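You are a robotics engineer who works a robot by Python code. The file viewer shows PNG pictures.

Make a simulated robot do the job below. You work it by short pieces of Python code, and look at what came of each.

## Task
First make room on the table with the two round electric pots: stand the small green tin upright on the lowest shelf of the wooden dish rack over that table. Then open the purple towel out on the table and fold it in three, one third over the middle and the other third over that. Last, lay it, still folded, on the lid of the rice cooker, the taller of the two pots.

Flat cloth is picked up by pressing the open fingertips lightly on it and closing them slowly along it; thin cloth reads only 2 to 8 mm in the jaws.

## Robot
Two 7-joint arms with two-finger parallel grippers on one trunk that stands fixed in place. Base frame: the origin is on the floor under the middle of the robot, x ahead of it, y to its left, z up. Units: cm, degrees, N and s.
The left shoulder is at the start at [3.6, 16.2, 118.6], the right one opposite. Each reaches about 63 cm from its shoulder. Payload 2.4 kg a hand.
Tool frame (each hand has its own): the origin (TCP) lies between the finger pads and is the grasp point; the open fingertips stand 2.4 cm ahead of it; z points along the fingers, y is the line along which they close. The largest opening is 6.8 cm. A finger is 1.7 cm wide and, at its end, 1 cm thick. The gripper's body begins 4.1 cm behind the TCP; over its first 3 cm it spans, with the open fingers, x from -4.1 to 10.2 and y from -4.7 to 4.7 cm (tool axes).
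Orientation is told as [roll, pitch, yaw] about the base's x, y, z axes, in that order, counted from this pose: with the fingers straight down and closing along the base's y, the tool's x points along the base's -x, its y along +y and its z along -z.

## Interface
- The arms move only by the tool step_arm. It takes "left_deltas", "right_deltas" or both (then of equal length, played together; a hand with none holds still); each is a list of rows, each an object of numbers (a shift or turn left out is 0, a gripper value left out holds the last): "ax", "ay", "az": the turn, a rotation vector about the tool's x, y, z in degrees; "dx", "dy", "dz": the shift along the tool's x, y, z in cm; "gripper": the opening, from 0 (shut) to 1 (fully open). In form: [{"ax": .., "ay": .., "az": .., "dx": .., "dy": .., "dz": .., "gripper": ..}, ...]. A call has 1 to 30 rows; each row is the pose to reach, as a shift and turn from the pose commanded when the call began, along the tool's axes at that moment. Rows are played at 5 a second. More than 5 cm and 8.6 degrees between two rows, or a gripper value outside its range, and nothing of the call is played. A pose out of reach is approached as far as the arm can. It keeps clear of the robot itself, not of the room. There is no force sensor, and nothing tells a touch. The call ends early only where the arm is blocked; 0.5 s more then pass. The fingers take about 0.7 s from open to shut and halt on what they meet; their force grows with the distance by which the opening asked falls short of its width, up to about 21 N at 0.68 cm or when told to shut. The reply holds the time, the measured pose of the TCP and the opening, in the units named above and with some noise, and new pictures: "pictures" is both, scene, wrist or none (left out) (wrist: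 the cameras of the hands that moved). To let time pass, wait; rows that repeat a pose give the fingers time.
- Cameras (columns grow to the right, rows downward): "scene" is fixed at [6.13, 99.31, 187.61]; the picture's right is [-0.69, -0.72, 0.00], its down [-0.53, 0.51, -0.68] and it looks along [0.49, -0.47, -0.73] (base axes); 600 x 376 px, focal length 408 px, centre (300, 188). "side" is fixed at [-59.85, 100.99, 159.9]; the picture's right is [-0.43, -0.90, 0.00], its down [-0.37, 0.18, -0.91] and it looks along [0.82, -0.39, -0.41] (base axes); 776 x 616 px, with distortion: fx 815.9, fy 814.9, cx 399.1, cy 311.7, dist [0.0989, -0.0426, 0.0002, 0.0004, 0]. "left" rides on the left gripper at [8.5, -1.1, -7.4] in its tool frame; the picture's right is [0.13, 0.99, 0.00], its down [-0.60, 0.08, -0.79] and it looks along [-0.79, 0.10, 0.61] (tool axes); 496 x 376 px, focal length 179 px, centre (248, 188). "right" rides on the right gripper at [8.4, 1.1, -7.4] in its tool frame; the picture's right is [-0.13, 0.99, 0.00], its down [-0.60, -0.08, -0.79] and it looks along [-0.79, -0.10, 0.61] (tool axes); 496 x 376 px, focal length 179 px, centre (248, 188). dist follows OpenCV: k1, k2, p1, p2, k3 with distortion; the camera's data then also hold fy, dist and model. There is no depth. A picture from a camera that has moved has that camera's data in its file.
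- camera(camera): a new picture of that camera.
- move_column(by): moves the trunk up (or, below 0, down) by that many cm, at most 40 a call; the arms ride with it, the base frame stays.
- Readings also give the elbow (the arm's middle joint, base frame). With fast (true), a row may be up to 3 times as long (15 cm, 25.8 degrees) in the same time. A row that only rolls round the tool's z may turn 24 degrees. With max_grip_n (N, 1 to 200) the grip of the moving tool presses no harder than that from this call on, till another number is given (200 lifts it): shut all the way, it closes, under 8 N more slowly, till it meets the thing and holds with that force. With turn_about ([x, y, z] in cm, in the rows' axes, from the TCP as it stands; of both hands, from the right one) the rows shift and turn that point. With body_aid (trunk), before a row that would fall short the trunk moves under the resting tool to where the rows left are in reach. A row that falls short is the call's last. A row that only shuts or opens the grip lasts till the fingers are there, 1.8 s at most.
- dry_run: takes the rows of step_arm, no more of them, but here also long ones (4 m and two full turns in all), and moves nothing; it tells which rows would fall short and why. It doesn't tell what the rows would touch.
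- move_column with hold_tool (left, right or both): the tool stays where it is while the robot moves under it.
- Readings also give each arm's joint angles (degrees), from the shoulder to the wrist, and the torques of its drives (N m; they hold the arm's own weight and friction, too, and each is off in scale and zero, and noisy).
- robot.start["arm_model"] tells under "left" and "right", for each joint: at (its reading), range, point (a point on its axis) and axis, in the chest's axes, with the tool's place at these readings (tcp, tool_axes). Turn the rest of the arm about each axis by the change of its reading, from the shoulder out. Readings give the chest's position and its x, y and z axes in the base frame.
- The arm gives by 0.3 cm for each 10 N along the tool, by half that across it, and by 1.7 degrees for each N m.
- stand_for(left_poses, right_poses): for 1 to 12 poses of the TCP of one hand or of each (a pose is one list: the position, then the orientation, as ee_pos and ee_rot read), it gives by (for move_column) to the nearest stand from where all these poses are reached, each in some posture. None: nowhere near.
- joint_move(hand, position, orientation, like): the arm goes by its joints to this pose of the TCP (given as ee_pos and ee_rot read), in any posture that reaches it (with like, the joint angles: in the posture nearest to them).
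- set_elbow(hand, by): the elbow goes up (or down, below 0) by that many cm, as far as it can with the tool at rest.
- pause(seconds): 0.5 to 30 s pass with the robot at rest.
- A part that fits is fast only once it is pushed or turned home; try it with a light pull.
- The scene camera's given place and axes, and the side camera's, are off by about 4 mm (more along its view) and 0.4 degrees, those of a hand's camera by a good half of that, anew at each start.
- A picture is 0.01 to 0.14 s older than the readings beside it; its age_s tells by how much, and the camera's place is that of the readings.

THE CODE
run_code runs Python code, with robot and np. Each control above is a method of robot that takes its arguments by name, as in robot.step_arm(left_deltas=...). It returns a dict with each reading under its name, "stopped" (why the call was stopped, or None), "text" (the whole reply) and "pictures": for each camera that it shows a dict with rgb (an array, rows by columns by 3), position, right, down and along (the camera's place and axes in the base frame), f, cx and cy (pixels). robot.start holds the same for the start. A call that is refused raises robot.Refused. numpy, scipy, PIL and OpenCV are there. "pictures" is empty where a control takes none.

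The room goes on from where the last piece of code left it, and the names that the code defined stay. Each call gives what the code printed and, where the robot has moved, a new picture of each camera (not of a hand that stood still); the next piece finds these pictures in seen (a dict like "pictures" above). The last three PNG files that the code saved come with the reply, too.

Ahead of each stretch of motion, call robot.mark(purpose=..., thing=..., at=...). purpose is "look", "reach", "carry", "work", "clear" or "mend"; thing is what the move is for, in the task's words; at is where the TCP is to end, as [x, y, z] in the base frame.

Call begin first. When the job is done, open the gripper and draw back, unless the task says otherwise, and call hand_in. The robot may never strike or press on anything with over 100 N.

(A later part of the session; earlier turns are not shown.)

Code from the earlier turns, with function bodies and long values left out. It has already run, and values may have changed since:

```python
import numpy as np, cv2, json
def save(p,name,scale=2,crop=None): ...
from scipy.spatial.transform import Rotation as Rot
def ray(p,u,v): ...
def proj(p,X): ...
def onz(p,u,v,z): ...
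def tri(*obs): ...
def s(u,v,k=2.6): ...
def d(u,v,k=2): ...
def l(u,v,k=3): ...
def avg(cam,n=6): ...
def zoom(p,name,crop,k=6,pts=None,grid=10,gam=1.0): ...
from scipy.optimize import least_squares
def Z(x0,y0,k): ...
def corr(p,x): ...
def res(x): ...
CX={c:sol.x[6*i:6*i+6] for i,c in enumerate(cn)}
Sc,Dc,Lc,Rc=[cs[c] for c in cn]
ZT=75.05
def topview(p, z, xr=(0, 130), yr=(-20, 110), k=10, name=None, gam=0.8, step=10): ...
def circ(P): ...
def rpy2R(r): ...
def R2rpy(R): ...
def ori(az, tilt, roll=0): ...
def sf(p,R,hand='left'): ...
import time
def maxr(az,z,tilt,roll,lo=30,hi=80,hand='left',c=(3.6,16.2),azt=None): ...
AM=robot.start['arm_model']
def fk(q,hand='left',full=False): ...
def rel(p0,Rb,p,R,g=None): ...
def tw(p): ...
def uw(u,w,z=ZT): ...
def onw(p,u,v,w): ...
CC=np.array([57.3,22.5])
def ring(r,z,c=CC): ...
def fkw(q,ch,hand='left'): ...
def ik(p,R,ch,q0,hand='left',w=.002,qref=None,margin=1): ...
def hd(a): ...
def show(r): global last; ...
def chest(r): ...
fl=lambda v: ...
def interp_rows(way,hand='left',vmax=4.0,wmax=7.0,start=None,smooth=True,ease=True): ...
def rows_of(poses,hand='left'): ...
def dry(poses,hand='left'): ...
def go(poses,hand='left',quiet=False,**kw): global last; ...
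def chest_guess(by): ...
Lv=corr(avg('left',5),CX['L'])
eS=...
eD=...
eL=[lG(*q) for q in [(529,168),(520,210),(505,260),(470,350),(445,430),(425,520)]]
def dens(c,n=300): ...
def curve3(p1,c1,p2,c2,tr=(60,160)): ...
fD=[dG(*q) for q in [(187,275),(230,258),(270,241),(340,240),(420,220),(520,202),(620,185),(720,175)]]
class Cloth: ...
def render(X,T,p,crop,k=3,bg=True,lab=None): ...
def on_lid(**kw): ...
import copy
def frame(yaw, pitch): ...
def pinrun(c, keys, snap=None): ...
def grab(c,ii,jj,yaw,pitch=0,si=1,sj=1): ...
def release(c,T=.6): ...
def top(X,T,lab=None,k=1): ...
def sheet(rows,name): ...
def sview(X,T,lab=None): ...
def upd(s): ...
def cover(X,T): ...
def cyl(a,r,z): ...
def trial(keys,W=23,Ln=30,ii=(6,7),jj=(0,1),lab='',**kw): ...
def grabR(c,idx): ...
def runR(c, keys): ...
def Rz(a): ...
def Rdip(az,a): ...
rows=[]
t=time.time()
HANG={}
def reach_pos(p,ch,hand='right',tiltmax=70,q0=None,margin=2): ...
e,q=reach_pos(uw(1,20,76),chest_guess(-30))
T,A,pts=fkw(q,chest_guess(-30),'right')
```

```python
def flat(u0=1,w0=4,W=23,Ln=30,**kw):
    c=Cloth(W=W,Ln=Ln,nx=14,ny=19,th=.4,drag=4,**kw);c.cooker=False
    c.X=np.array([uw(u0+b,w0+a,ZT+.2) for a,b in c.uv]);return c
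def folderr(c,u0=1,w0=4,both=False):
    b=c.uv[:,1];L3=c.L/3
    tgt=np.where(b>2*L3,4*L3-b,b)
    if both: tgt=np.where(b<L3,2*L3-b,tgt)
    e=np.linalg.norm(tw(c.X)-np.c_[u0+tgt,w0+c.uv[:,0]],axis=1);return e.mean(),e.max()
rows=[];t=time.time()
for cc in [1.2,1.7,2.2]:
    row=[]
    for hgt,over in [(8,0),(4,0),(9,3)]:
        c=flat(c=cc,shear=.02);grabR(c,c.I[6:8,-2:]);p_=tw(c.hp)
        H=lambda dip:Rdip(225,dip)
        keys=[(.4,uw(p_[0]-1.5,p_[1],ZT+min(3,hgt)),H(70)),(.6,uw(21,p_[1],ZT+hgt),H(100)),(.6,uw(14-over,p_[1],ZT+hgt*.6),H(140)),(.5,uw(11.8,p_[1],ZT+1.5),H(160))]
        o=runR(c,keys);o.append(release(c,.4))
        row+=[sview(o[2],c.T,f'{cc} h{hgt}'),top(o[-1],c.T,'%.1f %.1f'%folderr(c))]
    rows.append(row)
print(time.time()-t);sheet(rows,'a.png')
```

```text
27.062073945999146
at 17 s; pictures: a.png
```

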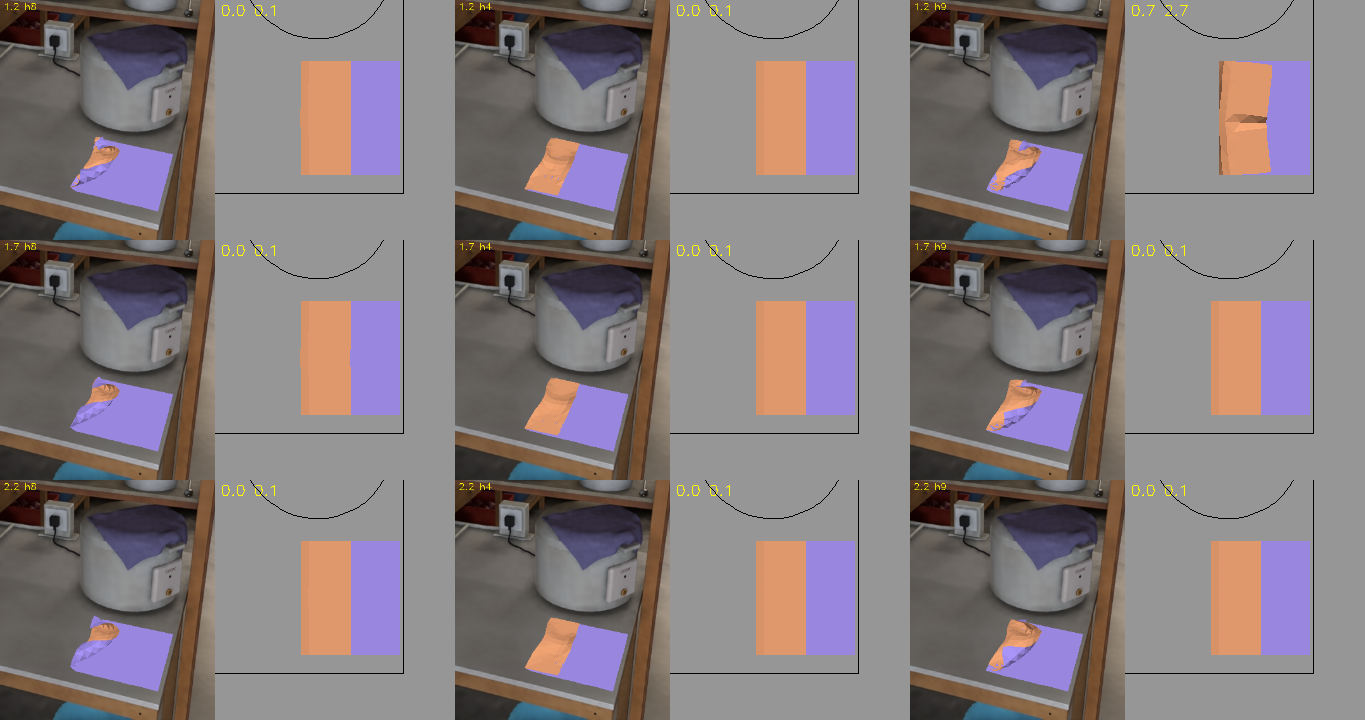

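```python
def curtain(pR,pL,W=23,Ln=30,**kw):
    c=Cloth(W=W,Ln=Ln,nx=14,ny=19,th=.4,drag=kw.pop('drag',3),**kw)
    e=(pL-pR);d_=np.linalg.norm(e);e=e/d_;dn=np.array([0,0,-1.]);dn-=e*(dn@e);dn/=np.linalg.norm(dn);n=np.cross(e,dn)
    c.X=pR+c.uv[:,1:]*e*d_/Ln+c.uv[:,:1]*dn+.2*np.sin(c.uv[:,1:]/Ln*np.pi)*n
    c.pin=np.array([c.I[0,0],c.I[0,-1]]);c.h2=np.array([pR,pL]);return c
def run2(c,keys):
    out=[]
    for T,a,b in keys:
        h0=c.h2;h1=np.array([a,b]);c.run(T,lambda s_:h0+(h1-h0)*s_);c.h2=h1;out.append(c.X.copy())
    return out
def pair(u,w,z,ang,d_=28.5,zl=None):
    return uw(u,w,z),uw(u+d_*np.cos(np.radians(ang)),w+d_*np.sin(np.radians(ang)),z if zl is None else zl)
plans={
'to +w':[(.8,*pair(-2,14,100,-20)),(.6,*pair(-1.5,16,94,-17)),(.8,*pair(0,22,85,-10)),(.8,*pair(1,29,77.5,-3))],
'to -w':[(.8,*pair(3,30,100,-3)),(.6,*pair(2,27,94,-5)),(.8,*pair(1,20,85,-10)),(.8,*pair(-1,14,77.5,-18))],
'sweep':[(.8,*pair(-5,16,100,-45)),(.8,*pair(-4,17,90,-42)),(1.,*pair(-1,22,82,-25)),(1.,*pair(1,29,77.5,-3))],
}
rows=[];t=time.time()
for nm,keys in plans.items():
    row=[]
    for cc,sh in [(1.3,.02),(2.2,.1)]:
        c=curtain(keys[0][1],keys[0][2],c=cc,shear=sh);c.selfc=False;o=run2(c,keys);o.append(release(c,.4))
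        row+=[sview(o[1],c.T,f'{nm} {cc}'),sview(o[2],c.T),top(o[-1],c.T,'%.2f'%(cover(o[-1],c.T)/690))]
    rows.append(row)
print(time.time()-t);sheet(rows,'a.png')
rows=[]
for cc,c in HANG.items():
    m=c.hp-[0,0,19];row=[]
    for az in [0,60,120,180,240]:
        p={'position':m-200*hd(az),'right':hd(az-90),'down':np.array([0,0,-1.]),'along':hd(az),'f':1100,'cx':80,'cy':120}
        im=render(c.X,c.T,p,(0,0,160,240),1,False,f'{cc} {az}');q=proj(p,c.X[[c.I[0,-1],c.I[-1,0]]]);cv2.circle(im,tuple(q[0].astype(int)),4,(255,0,0),1);cv2.circle(im,tuple(q[1].astype(int)),4,(0,255,0),1);row.append(im)
    p={'position':m-[0,0,200],'right':hd(90),'down':hd(180),'along':np.array([0,0,1.]),'f':2200,'cx':120,'cy':120}
    im=render(c.X,c.T,p,(0,0,240,240),1,False);q=proj(p,c.X[[c.I[0,-1],c.I[-1,0]]]);cv2.circle(im,tuple(q[0].astype(int)),4,(255,0,0),1);row.append(im)
    rows.append(row);print(cc,c.X[c.I[0,-1]]-c.hp,c.X[c.I[-1,0]]-c.hp)
sheet(rows,'b.png')
```

```text
14.153224468231201
1.3 [  0.16  -6.54 -28.57] [  1.42   7.81 -20.24]
1.8 [  0.35  -8.86 -27.89] [  4.49   0.06 -20.31]
2.4 [  2.92 -11.15 -26.94] [  6.33   2.06 -19.92]
3.0 [  6.61 -11.36 -26.24] [  7.46   2.78 -19.42]
at 17 s; pictures: a.png, b.png
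```

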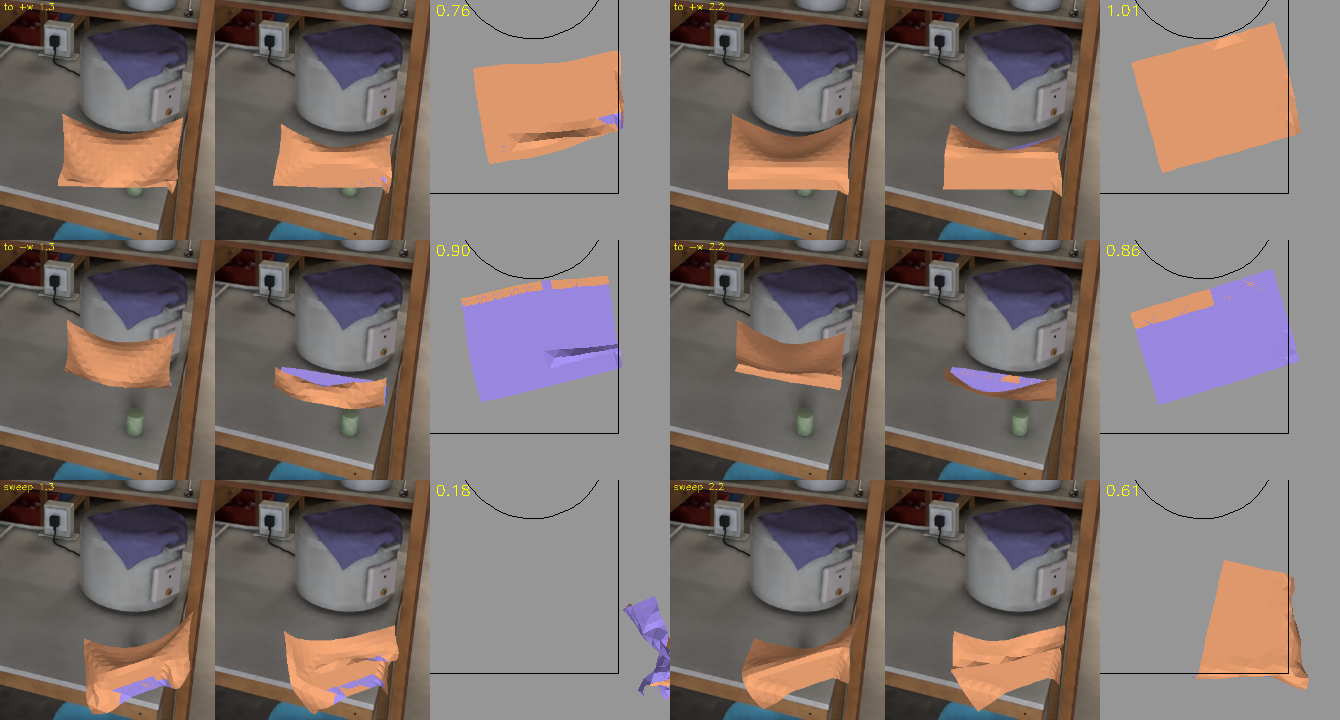

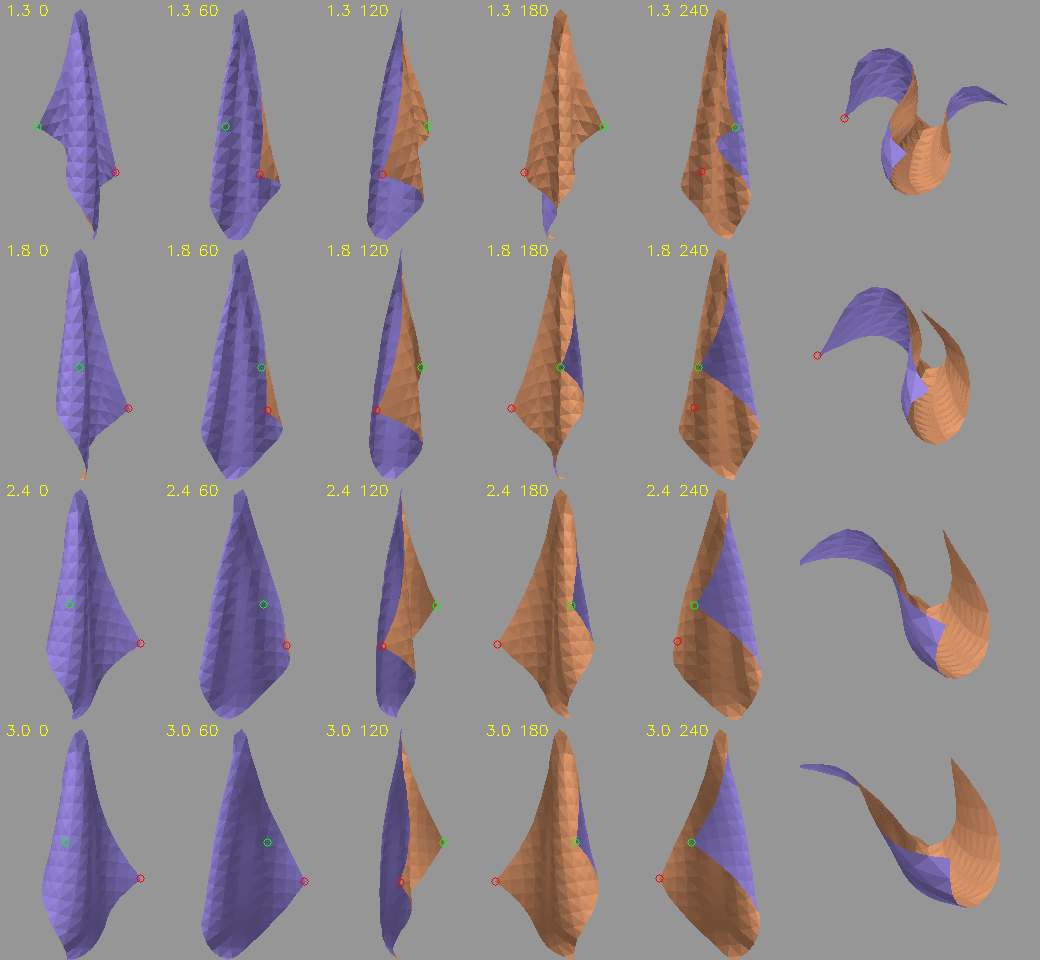

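```python
for z,tilt in [(100,75),(100,55),(89,88),(78,55)]:
    for u,w,az in [(-4,11,100),(-3,14,95),(-2,17,90),(0,20,85),(0,25,75),(1,32,60)]:
        p=uw(u,w,z)
        print(z,tilt,(u,w),p[:2],[sf(p,ori(az,tilt,rl),'right')['by'] for rl in (180,0)],[round(ik(p,ori(az,tilt,180),chest_guess(b),[80,-15,-70,50,0,30,0],'right')[1],1) for b in (-8,-15,-25)])
```

```text
100 75 (-4, 11) [17.05 32.34] [0.0, 0.0] [np.float64(0.0), np.float64(0.3), np.float64(0.0)]
100 75 (-3, 14) [19.88 30.93] [0.0, 0.0] [np.float64(0.0), np.float64(0.0), np.float64(0.0)]
100 75 (-2, 17) [22.71 29.51] [0.0, 0.0] [np.float64(0.0), np.float64(0.0), np.float64(0.0)]
100 75 (0, 20) [26.24 28.81] [0.0, 0.0] [np.float64(0.0), np.float64(0.0), np.float64(0.0)]
100 75 (0, 25) [29.78 25.27] [0.0, 0.0] [np.float64(0.0), np.float64(0.0), np.float64(0.0)]
100 75 (1, 32) [35.43 21.03] [0.0, 0.0] [np.float64(0.0), np.float64(0.0), np.float64(0.0)]
100 55 (-4, 11) [17.05 32.34] [None, None] [np.float64(1.8), np.float64(1.9), np.float64(1.2)]
100 55 (-3, 14) [19.88 30.93] [0.0, 0.0] [np.float64(0.4), np.float64(0.4), np.float64(0.0)]
100 55 (-2, 17) [22.71 29.51] [0.0, 0.0] [np.float64(0.0), np.float64(0.0), np.float64(0.0)]
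100 55 (0, 20) [26.24 28.81] [0.0, 0.0] [np.float64(0.0), np.float64(0.0), np.float64(0.0)]
100 55 (0, 25) [29.78 25.27] [0.0, 0.0] [np.float64(0.0), np.float64(0.0), np.float64(0.0)]
100 55 (1, 32) [35.43 21.03] [0.0, 0.0] [np.float64(0.0), np.float64(0.0), np.float64(0.0)]
89 88 (-4, 11) [17.05 32.34] [-10.0, -10.0] [np.float64(0.0), np.float64(0.0), np.float64(0.2)]
89 88 (-3, 14) [19.88 30.93] [-10.0, -10.0] [np.float64(0.0), np.float64(0.0), np.float64(0.0)]
89 88 (-2, 17) [22.71 29.51] [-10.0, -10.0] [np.float64(0.0), np.float64(0.0), np.float64(0.0)]
89 88 (0, 20) [26.24 28.81] [-10.0, -10.0] [np.float64(0.0), np.float64(0.0), np.float64(0.0)]
89 88 (0, 25) [29.78 25.27] [-10.0, -10.0] [np.float64(0.0), np.float64(0.0), np.float64(0.0)]
89 88 (1, 32) [35.43 21.03] [-10.0, -10.0] [np.float64(0.0), np.float64(0.0), np.float64(0.0)]
78 55 (-4, 11) [17.05 32.34] [None, None] [np.float64(1.9), np.float64(1.1), np.float64(1.9)]
78 55 (-3, 14) [19.88 30.93] [-10.0, -10.0] [np.float64(0.9), np.float64(0.0), np.float64(0.6)]
78 55 (-2, 17) [22.71 29.51] [-20.0, -20.0] [np.float64(0.0), np.float64(0.0), np.float64(0.0)]
78 55 (0, 20) [26.24 28.81] [-20.0, -20.0] [np.float64(0.0), np.float64(0.0), np.float64(0.0)]
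78 55 (0, 25) [29.78 25.27] [-10.0, -10.0] [np.float64(0.0), np.float64(0.0), np.float64(0.0)]
78 55 (1, 32) [35.43 21.03] [-10.0, -10.0] [np.float64(0.0), np.float64(0.0), np.float64(0.0)]
at 17 s; pictures: scene, side
```

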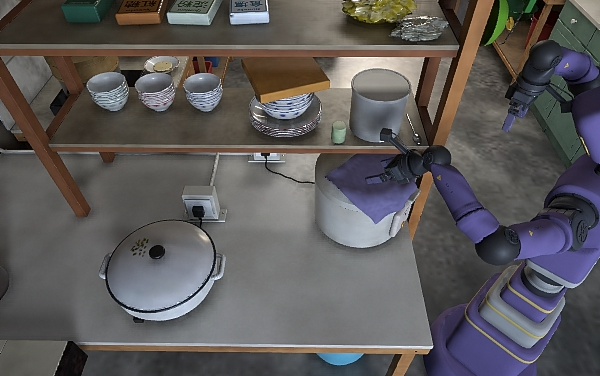

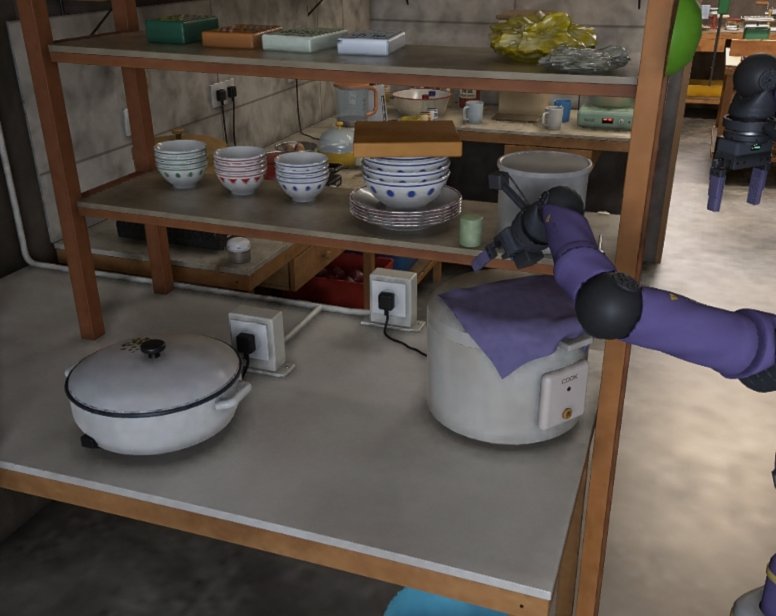

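```python
def tcp_for(contact,az,tilt):
    s_,c_=np.sin(np.radians(tilt)),np.cos(np.radians(tilt))
    return np.array(contact,float)-hd(az)*(2.4*s_-.85*c_)+[0,0,2.4*c_+.85*s_]
RB=ori(6,46,180);pB=tcp_for([59.9,31.2,100.1],6,46);print(pB)
gB=5.2/6.8
poses=interp_rows([([53.5,32,107.5],RB,.85,3.2),(pB+[-.3,0,1.0],RB,gB,2)])
print(dry(poses+[(pB+[0,0,-.4],RB,gB)]))
robot.mark(purpose='reach',thing='purple towel',at=fl(pB))
r=go(poses)
Lv2=corr(avg('left',5),CX['L']);D2=corr(avg('side',4),CX['D']);S2=corr(avg('scene',4),CX['S'])
def tips(r,hand='left'):
    p=np.array(r[hand+'_ee_pos']);R=rpy2R(r[hand+'_ee_rot']);w=r[hand+'_gripper_width']/2
    return np.array([p+R@[x,s_*(w+y),2.4] for s_ in(-1,1) for x in(-.85,.85) for y in(0,1)])
zoom(Lv2,'a.png',(130,60,400,260),5,gam=.6,pts=np.vstack([tips(r),[[62,35.35,99.9]]]))
zoom(D2,'b.png',(410,200,580,340),7,gam=.6,pts=tips(r))
```

```text
[ 58.77  31.08 102.38]
every row is in reach
t 19.6 pos [58.53, 31.06, 103.48] err [ 0.06 -0.02  0.1 ] 0.3 w 5.16 q [-64.3, 141.1, 57.4, 50.3, 101.2, -40.6, -161.5] tau [8.13, 1.47, 3.47, -2.17, -0.07, 0.64, 0.03] elbow [23.95, 29.45, 116.27] chest [3.1, 0.07, 110.85] stopped None
at 20 s; pictures: scene, left, side, a.png, b.png
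```

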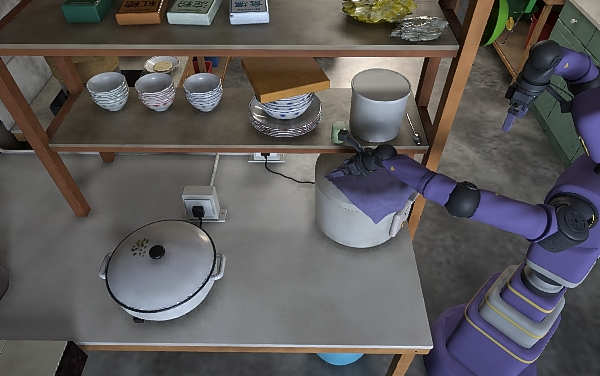

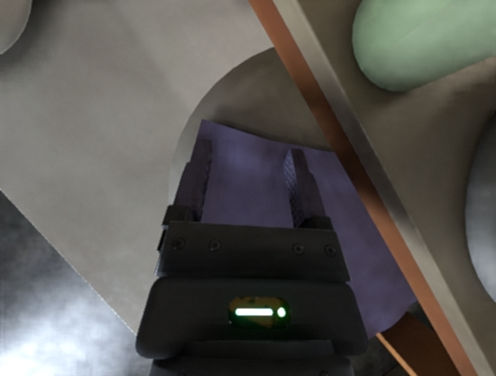

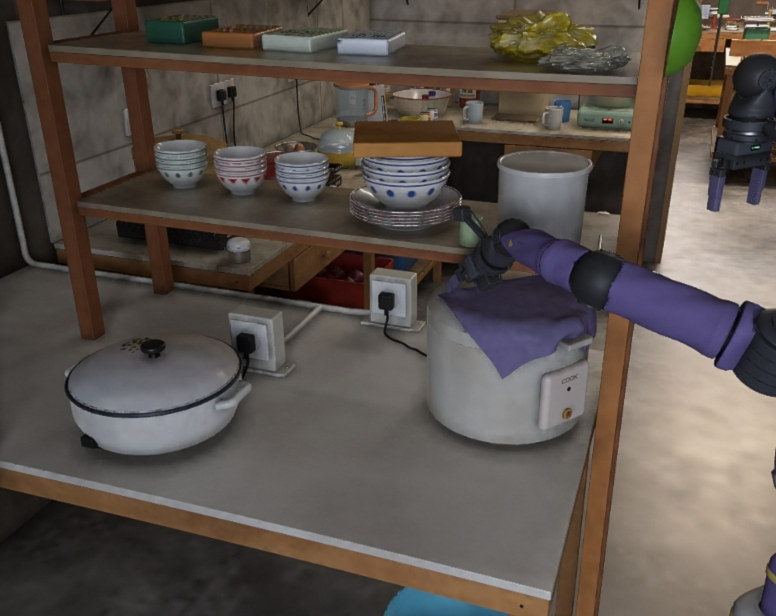

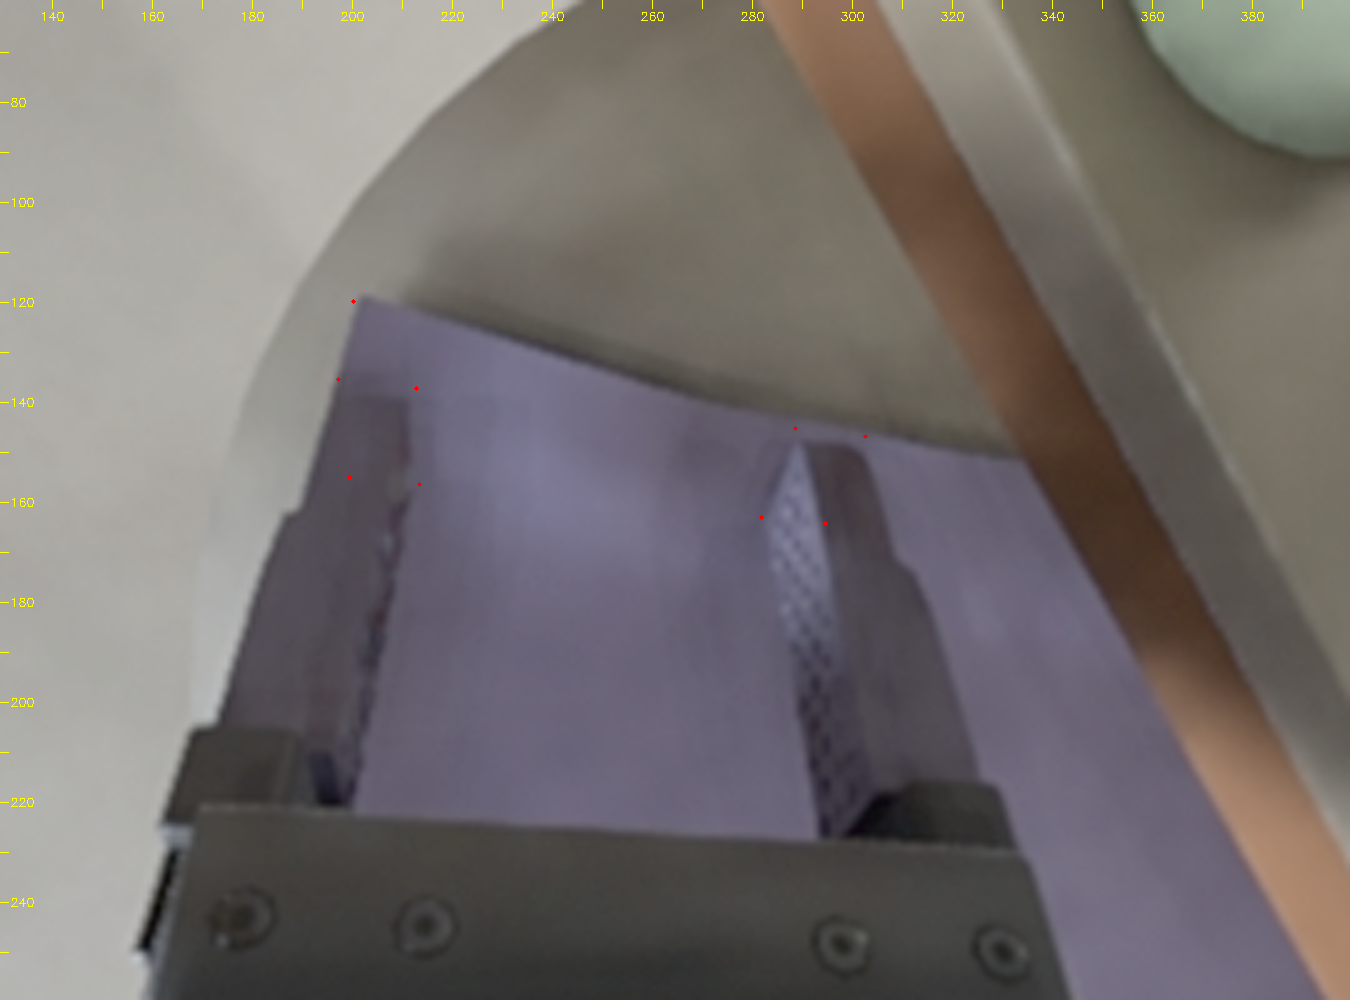

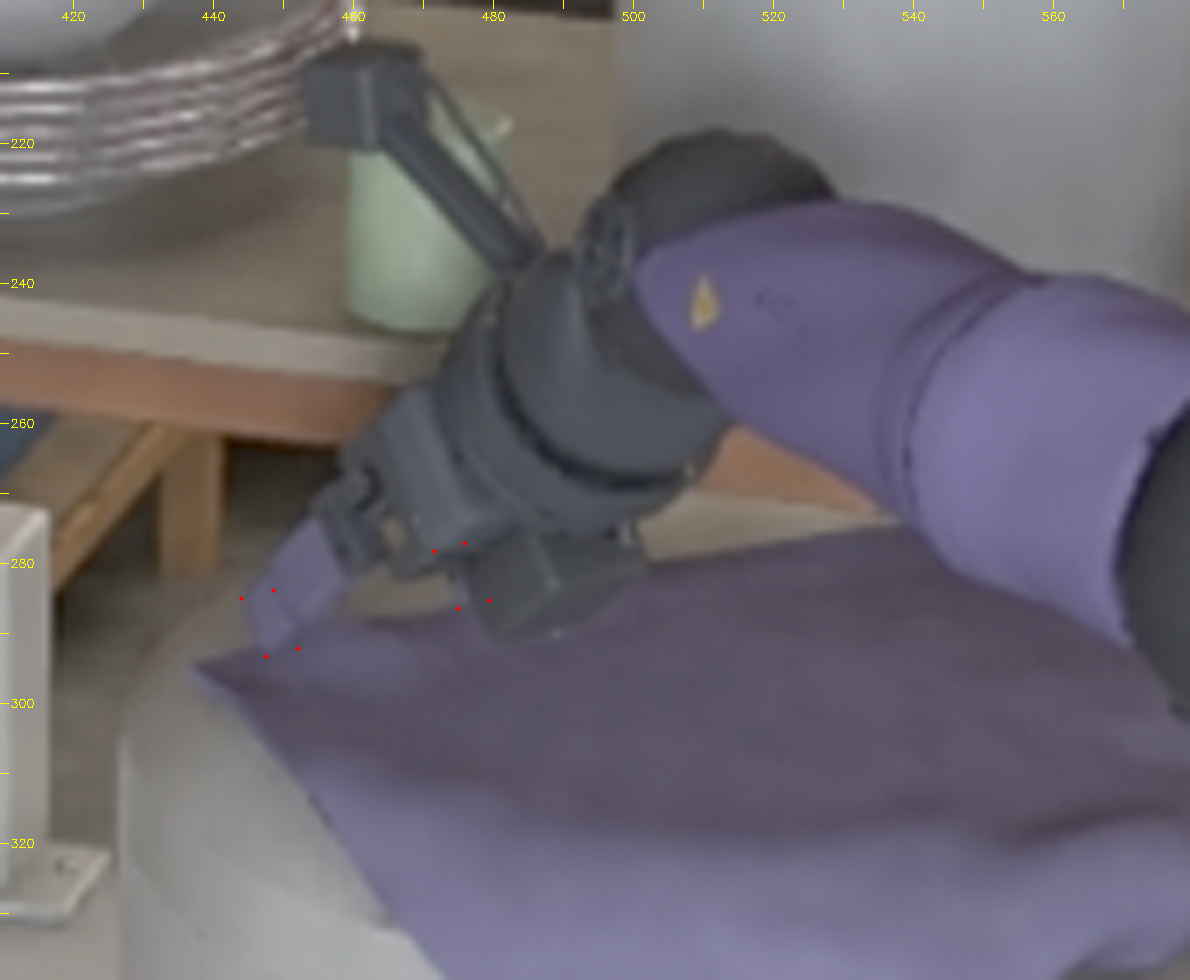

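```python
lH=Z(130,60,5)
print('B',tri((Sc,*eS[0]),(Dc,*eD[0]),(Lv,*eL[0]),(Lv2,*lH(361,294))))
print(curve3(Lv2,[lH(*q) for q in [(450,318),(550,352),(650,385),(750,412),(850,432),(950,449),(1020,459)]],Dc,fD,(10,25)))
pB1=np.array([58.7,31.0,102.0])
r=go(interp_rows([(pB1,RB,gB,.5)]))
```

```text
B (array([62.07, 35.26, 99.83]), [0.25, 0.05, 0.16, 0.06])
[[ 61.98  33.77 100.22   0.16]
 [ 61.7   32.18 100.76   0.15]
 [ 61.57  30.57 100.59   0.07]
 [ 61.54  28.88 100.38   0.02]
 [ 61.56  27.23 100.45   0.14]
 [ 61.63  25.55 100.51   0.02]
 [ 61.74  24.3  100.44   0.04]]
t 20.5 pos [58.51, 31.18, 102.35] err [-0.19  0.18  0.35] 0.5 w 5.17 q [-66.2, 141.4, 57.5, 49.5, 101.3, -38.7, -161.3] tau [4.62, 2.55, 1.79, -0.28, 0.07, -0.48, -0.17] elbow [23.9, 29.39, 115.55] chest [2.88, 0.12, 110.76] stopped None
at 20 s; pictures: scene, left, side
```

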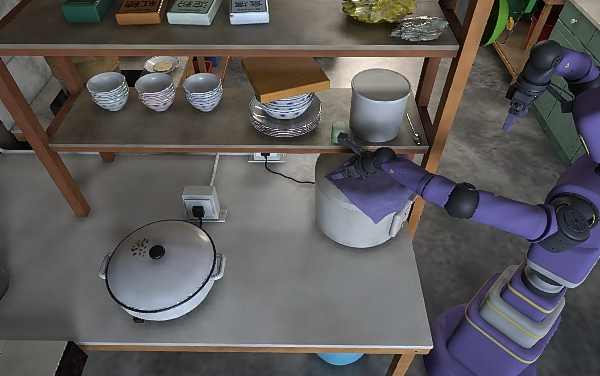

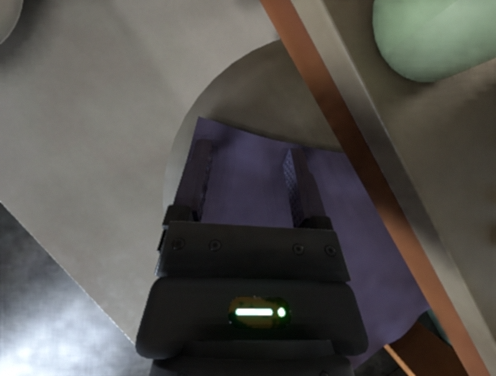

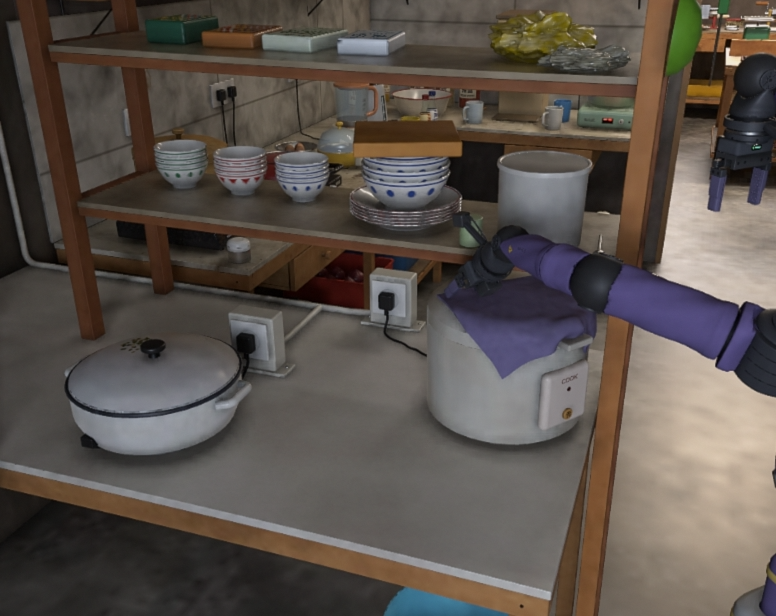

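```python
poses=[(pB1,RB,g) for g in np.linspace(gB,0,9)[1:]]+[(pB1,RB,0)]
r=go(poses)
Lv3=corr(avg('left',4),CX['L']);D2=corr(avg('side',3),CX['D'])
zoom(Lv3,'a.png',(130,60,400,260),5,gam=.6)
zoom(D2,'b.png',(410,230,580,360),7,gam=.6)
```

```text
t 28.2 pos [58.68, 31.0, 102.28] err [-0.02  0.    0.28] 0.4 w 0.6 q [-66.4, 141.5, 57.6, 49.2, 101.5, -38.5, -161.9] tau [4.96, 1.35, 1.4, -0.59, 0.07, -0.54, -0.01] elbow [24.19, 29.13, 115.78] chest [2.91, 0.09, 110.74] stopped None
at 28 s; pictures: scene, left, side, a.png, b.png
```

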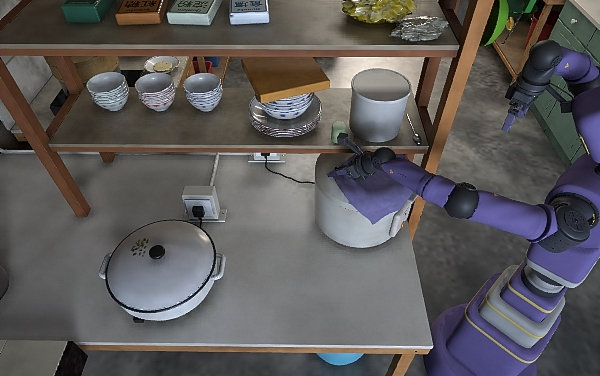

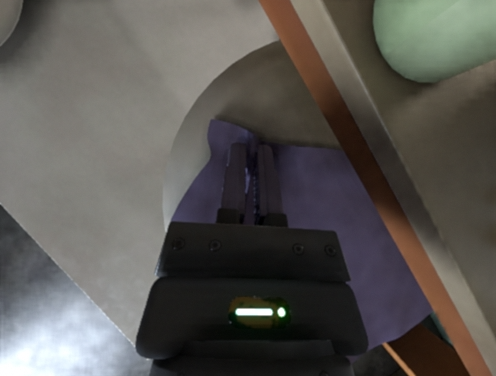

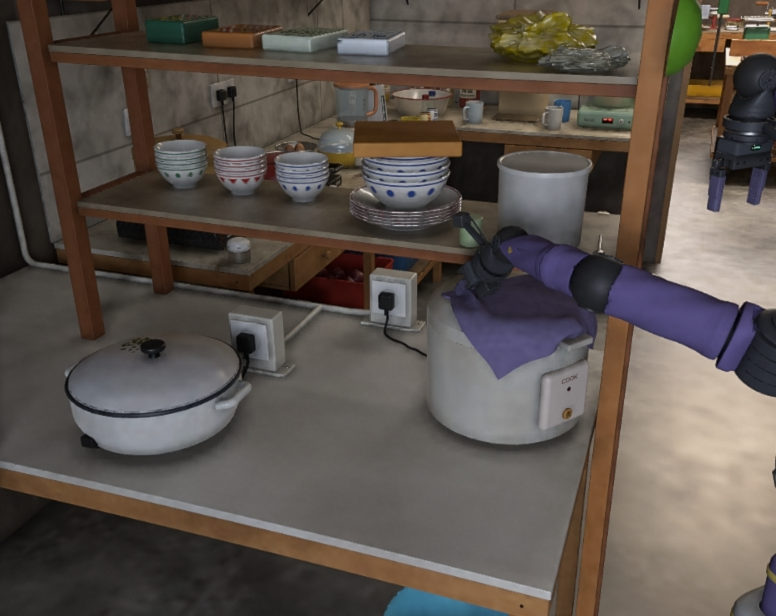

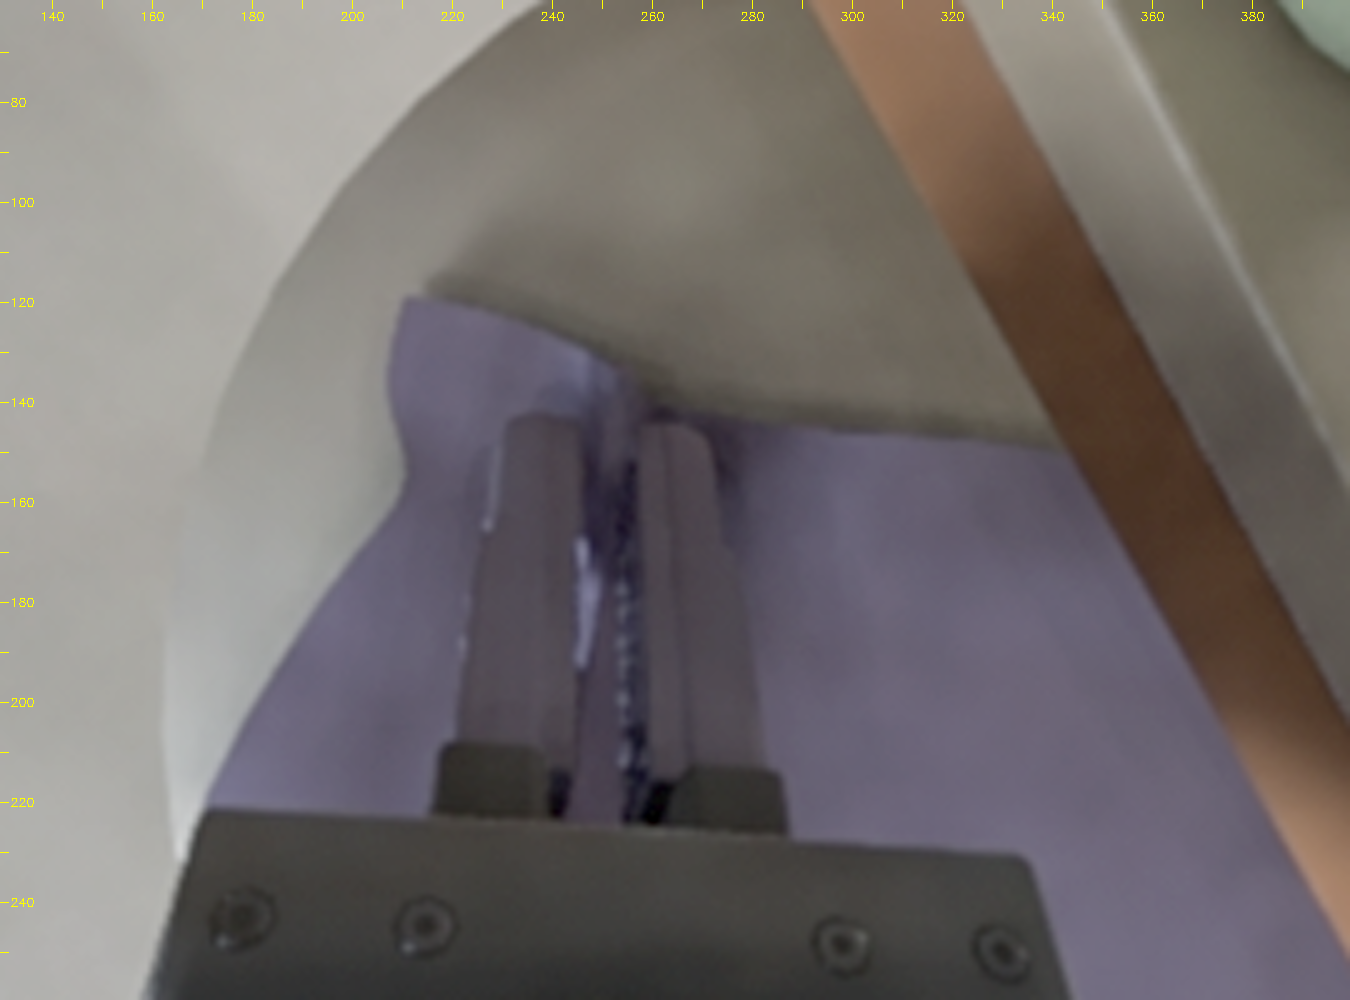

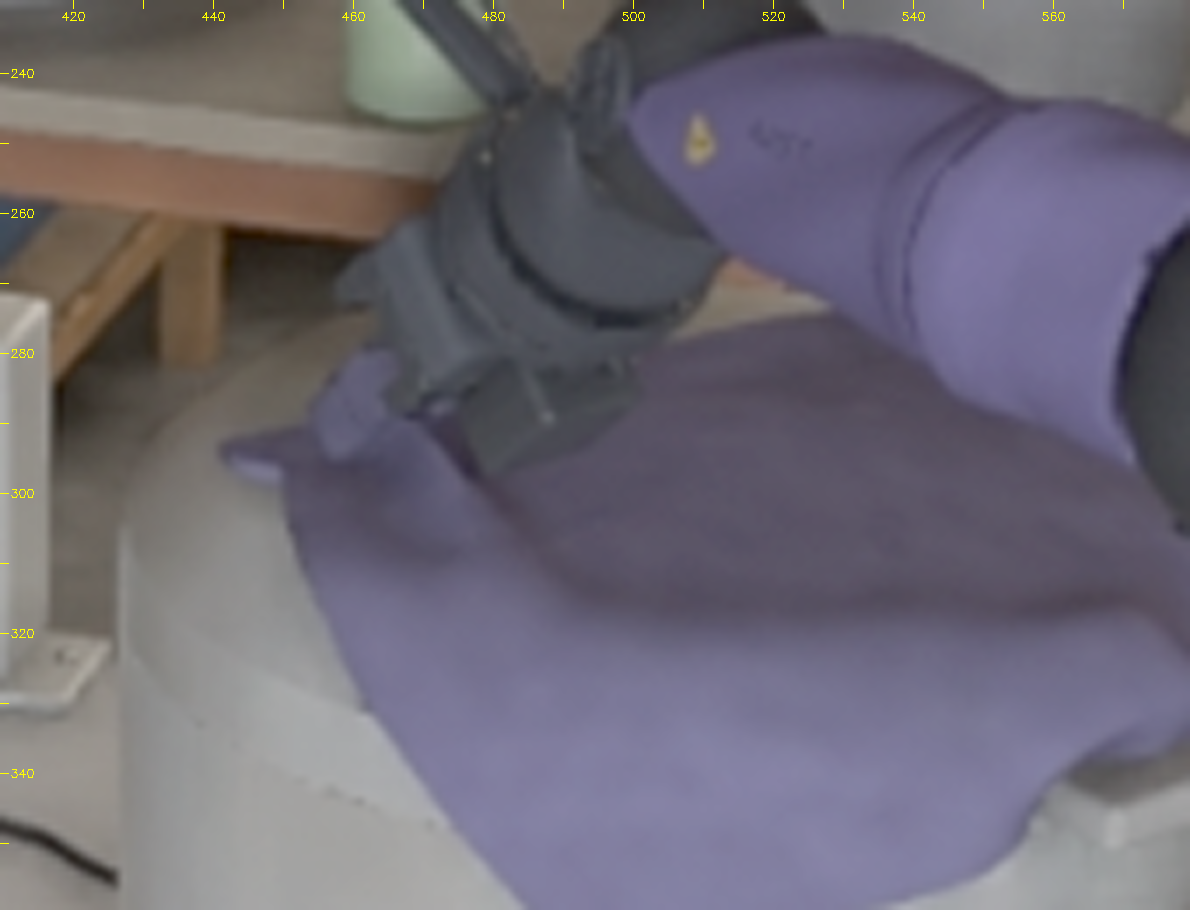

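```python
pH=np.array([36.5,37.5,118.5]);RH=ori(50,68,180)
way=[([57.5,33,104.5],ori(10,48,180),0,1.5),([53.5,40,109],ori(22,54,180),0,2.5),([47,48,115],ori(38,62,180),0,2.8),([40,46,118.5],ori(46,66,180),0,2.5),(pH,RH,0,1.8)]
poses=interp_rows(way);print(len(poses));txt=dry(poses);print(txt)
if 'every row' in txt:
    robot.mark(purpose='carry',thing='purple towel',at=fl(pH))
    r=go(poses)
```

```text
19
every row is in reach
t 32.5 pos [36.39, 37.41, 118.5] err [-0.11 -0.09  0.  ] 0.2 w 0.58 q [-5.1, 110.4, 36.8, 120.7, 51.5, -95.4, -98.2] tau [3.08, 6.49, 4.29, -1.47, -0.64, 0.12, 0.1] elbow [8.32, 37.9, 119.6] chest [2.88, 0.16, 110.74] stopped None
at 33 s; pictures: scene, left, side
```

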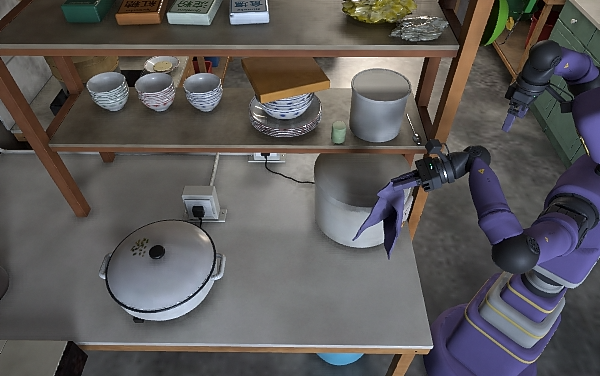

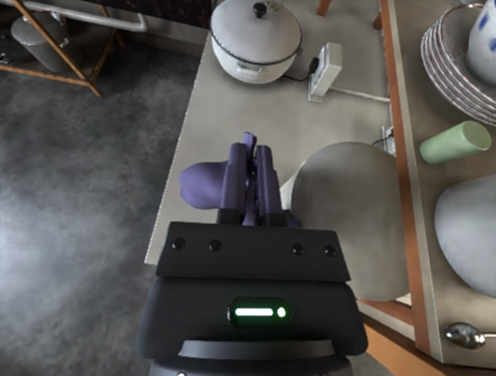

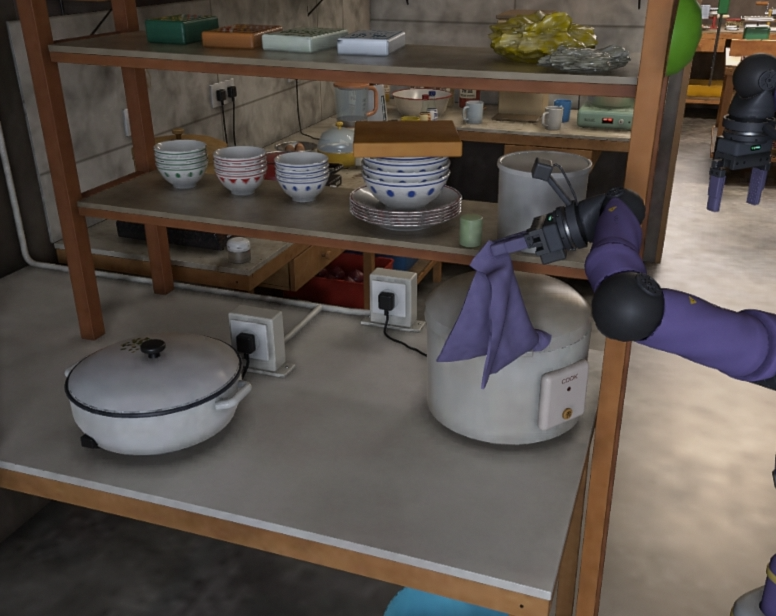

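```python
S3=corr(avg('scene',6),CX['S']);D3=corr(avg('side',6),CX['D']);R3=corr(avg('right',6),CX['R']);L3=corr(avg('left',4),CX['L'])
zoom(S3,'a.png',(330,160,440,275),10,gam=.7)
zoom(D3,'b.png',(420,225,590,405),7,gam=.6)
zoom(R3,'c.png',(290,10,496,220),6,gam=.7)
```

```text
at 34 s; pictures: a.png, b.png, c.png
```

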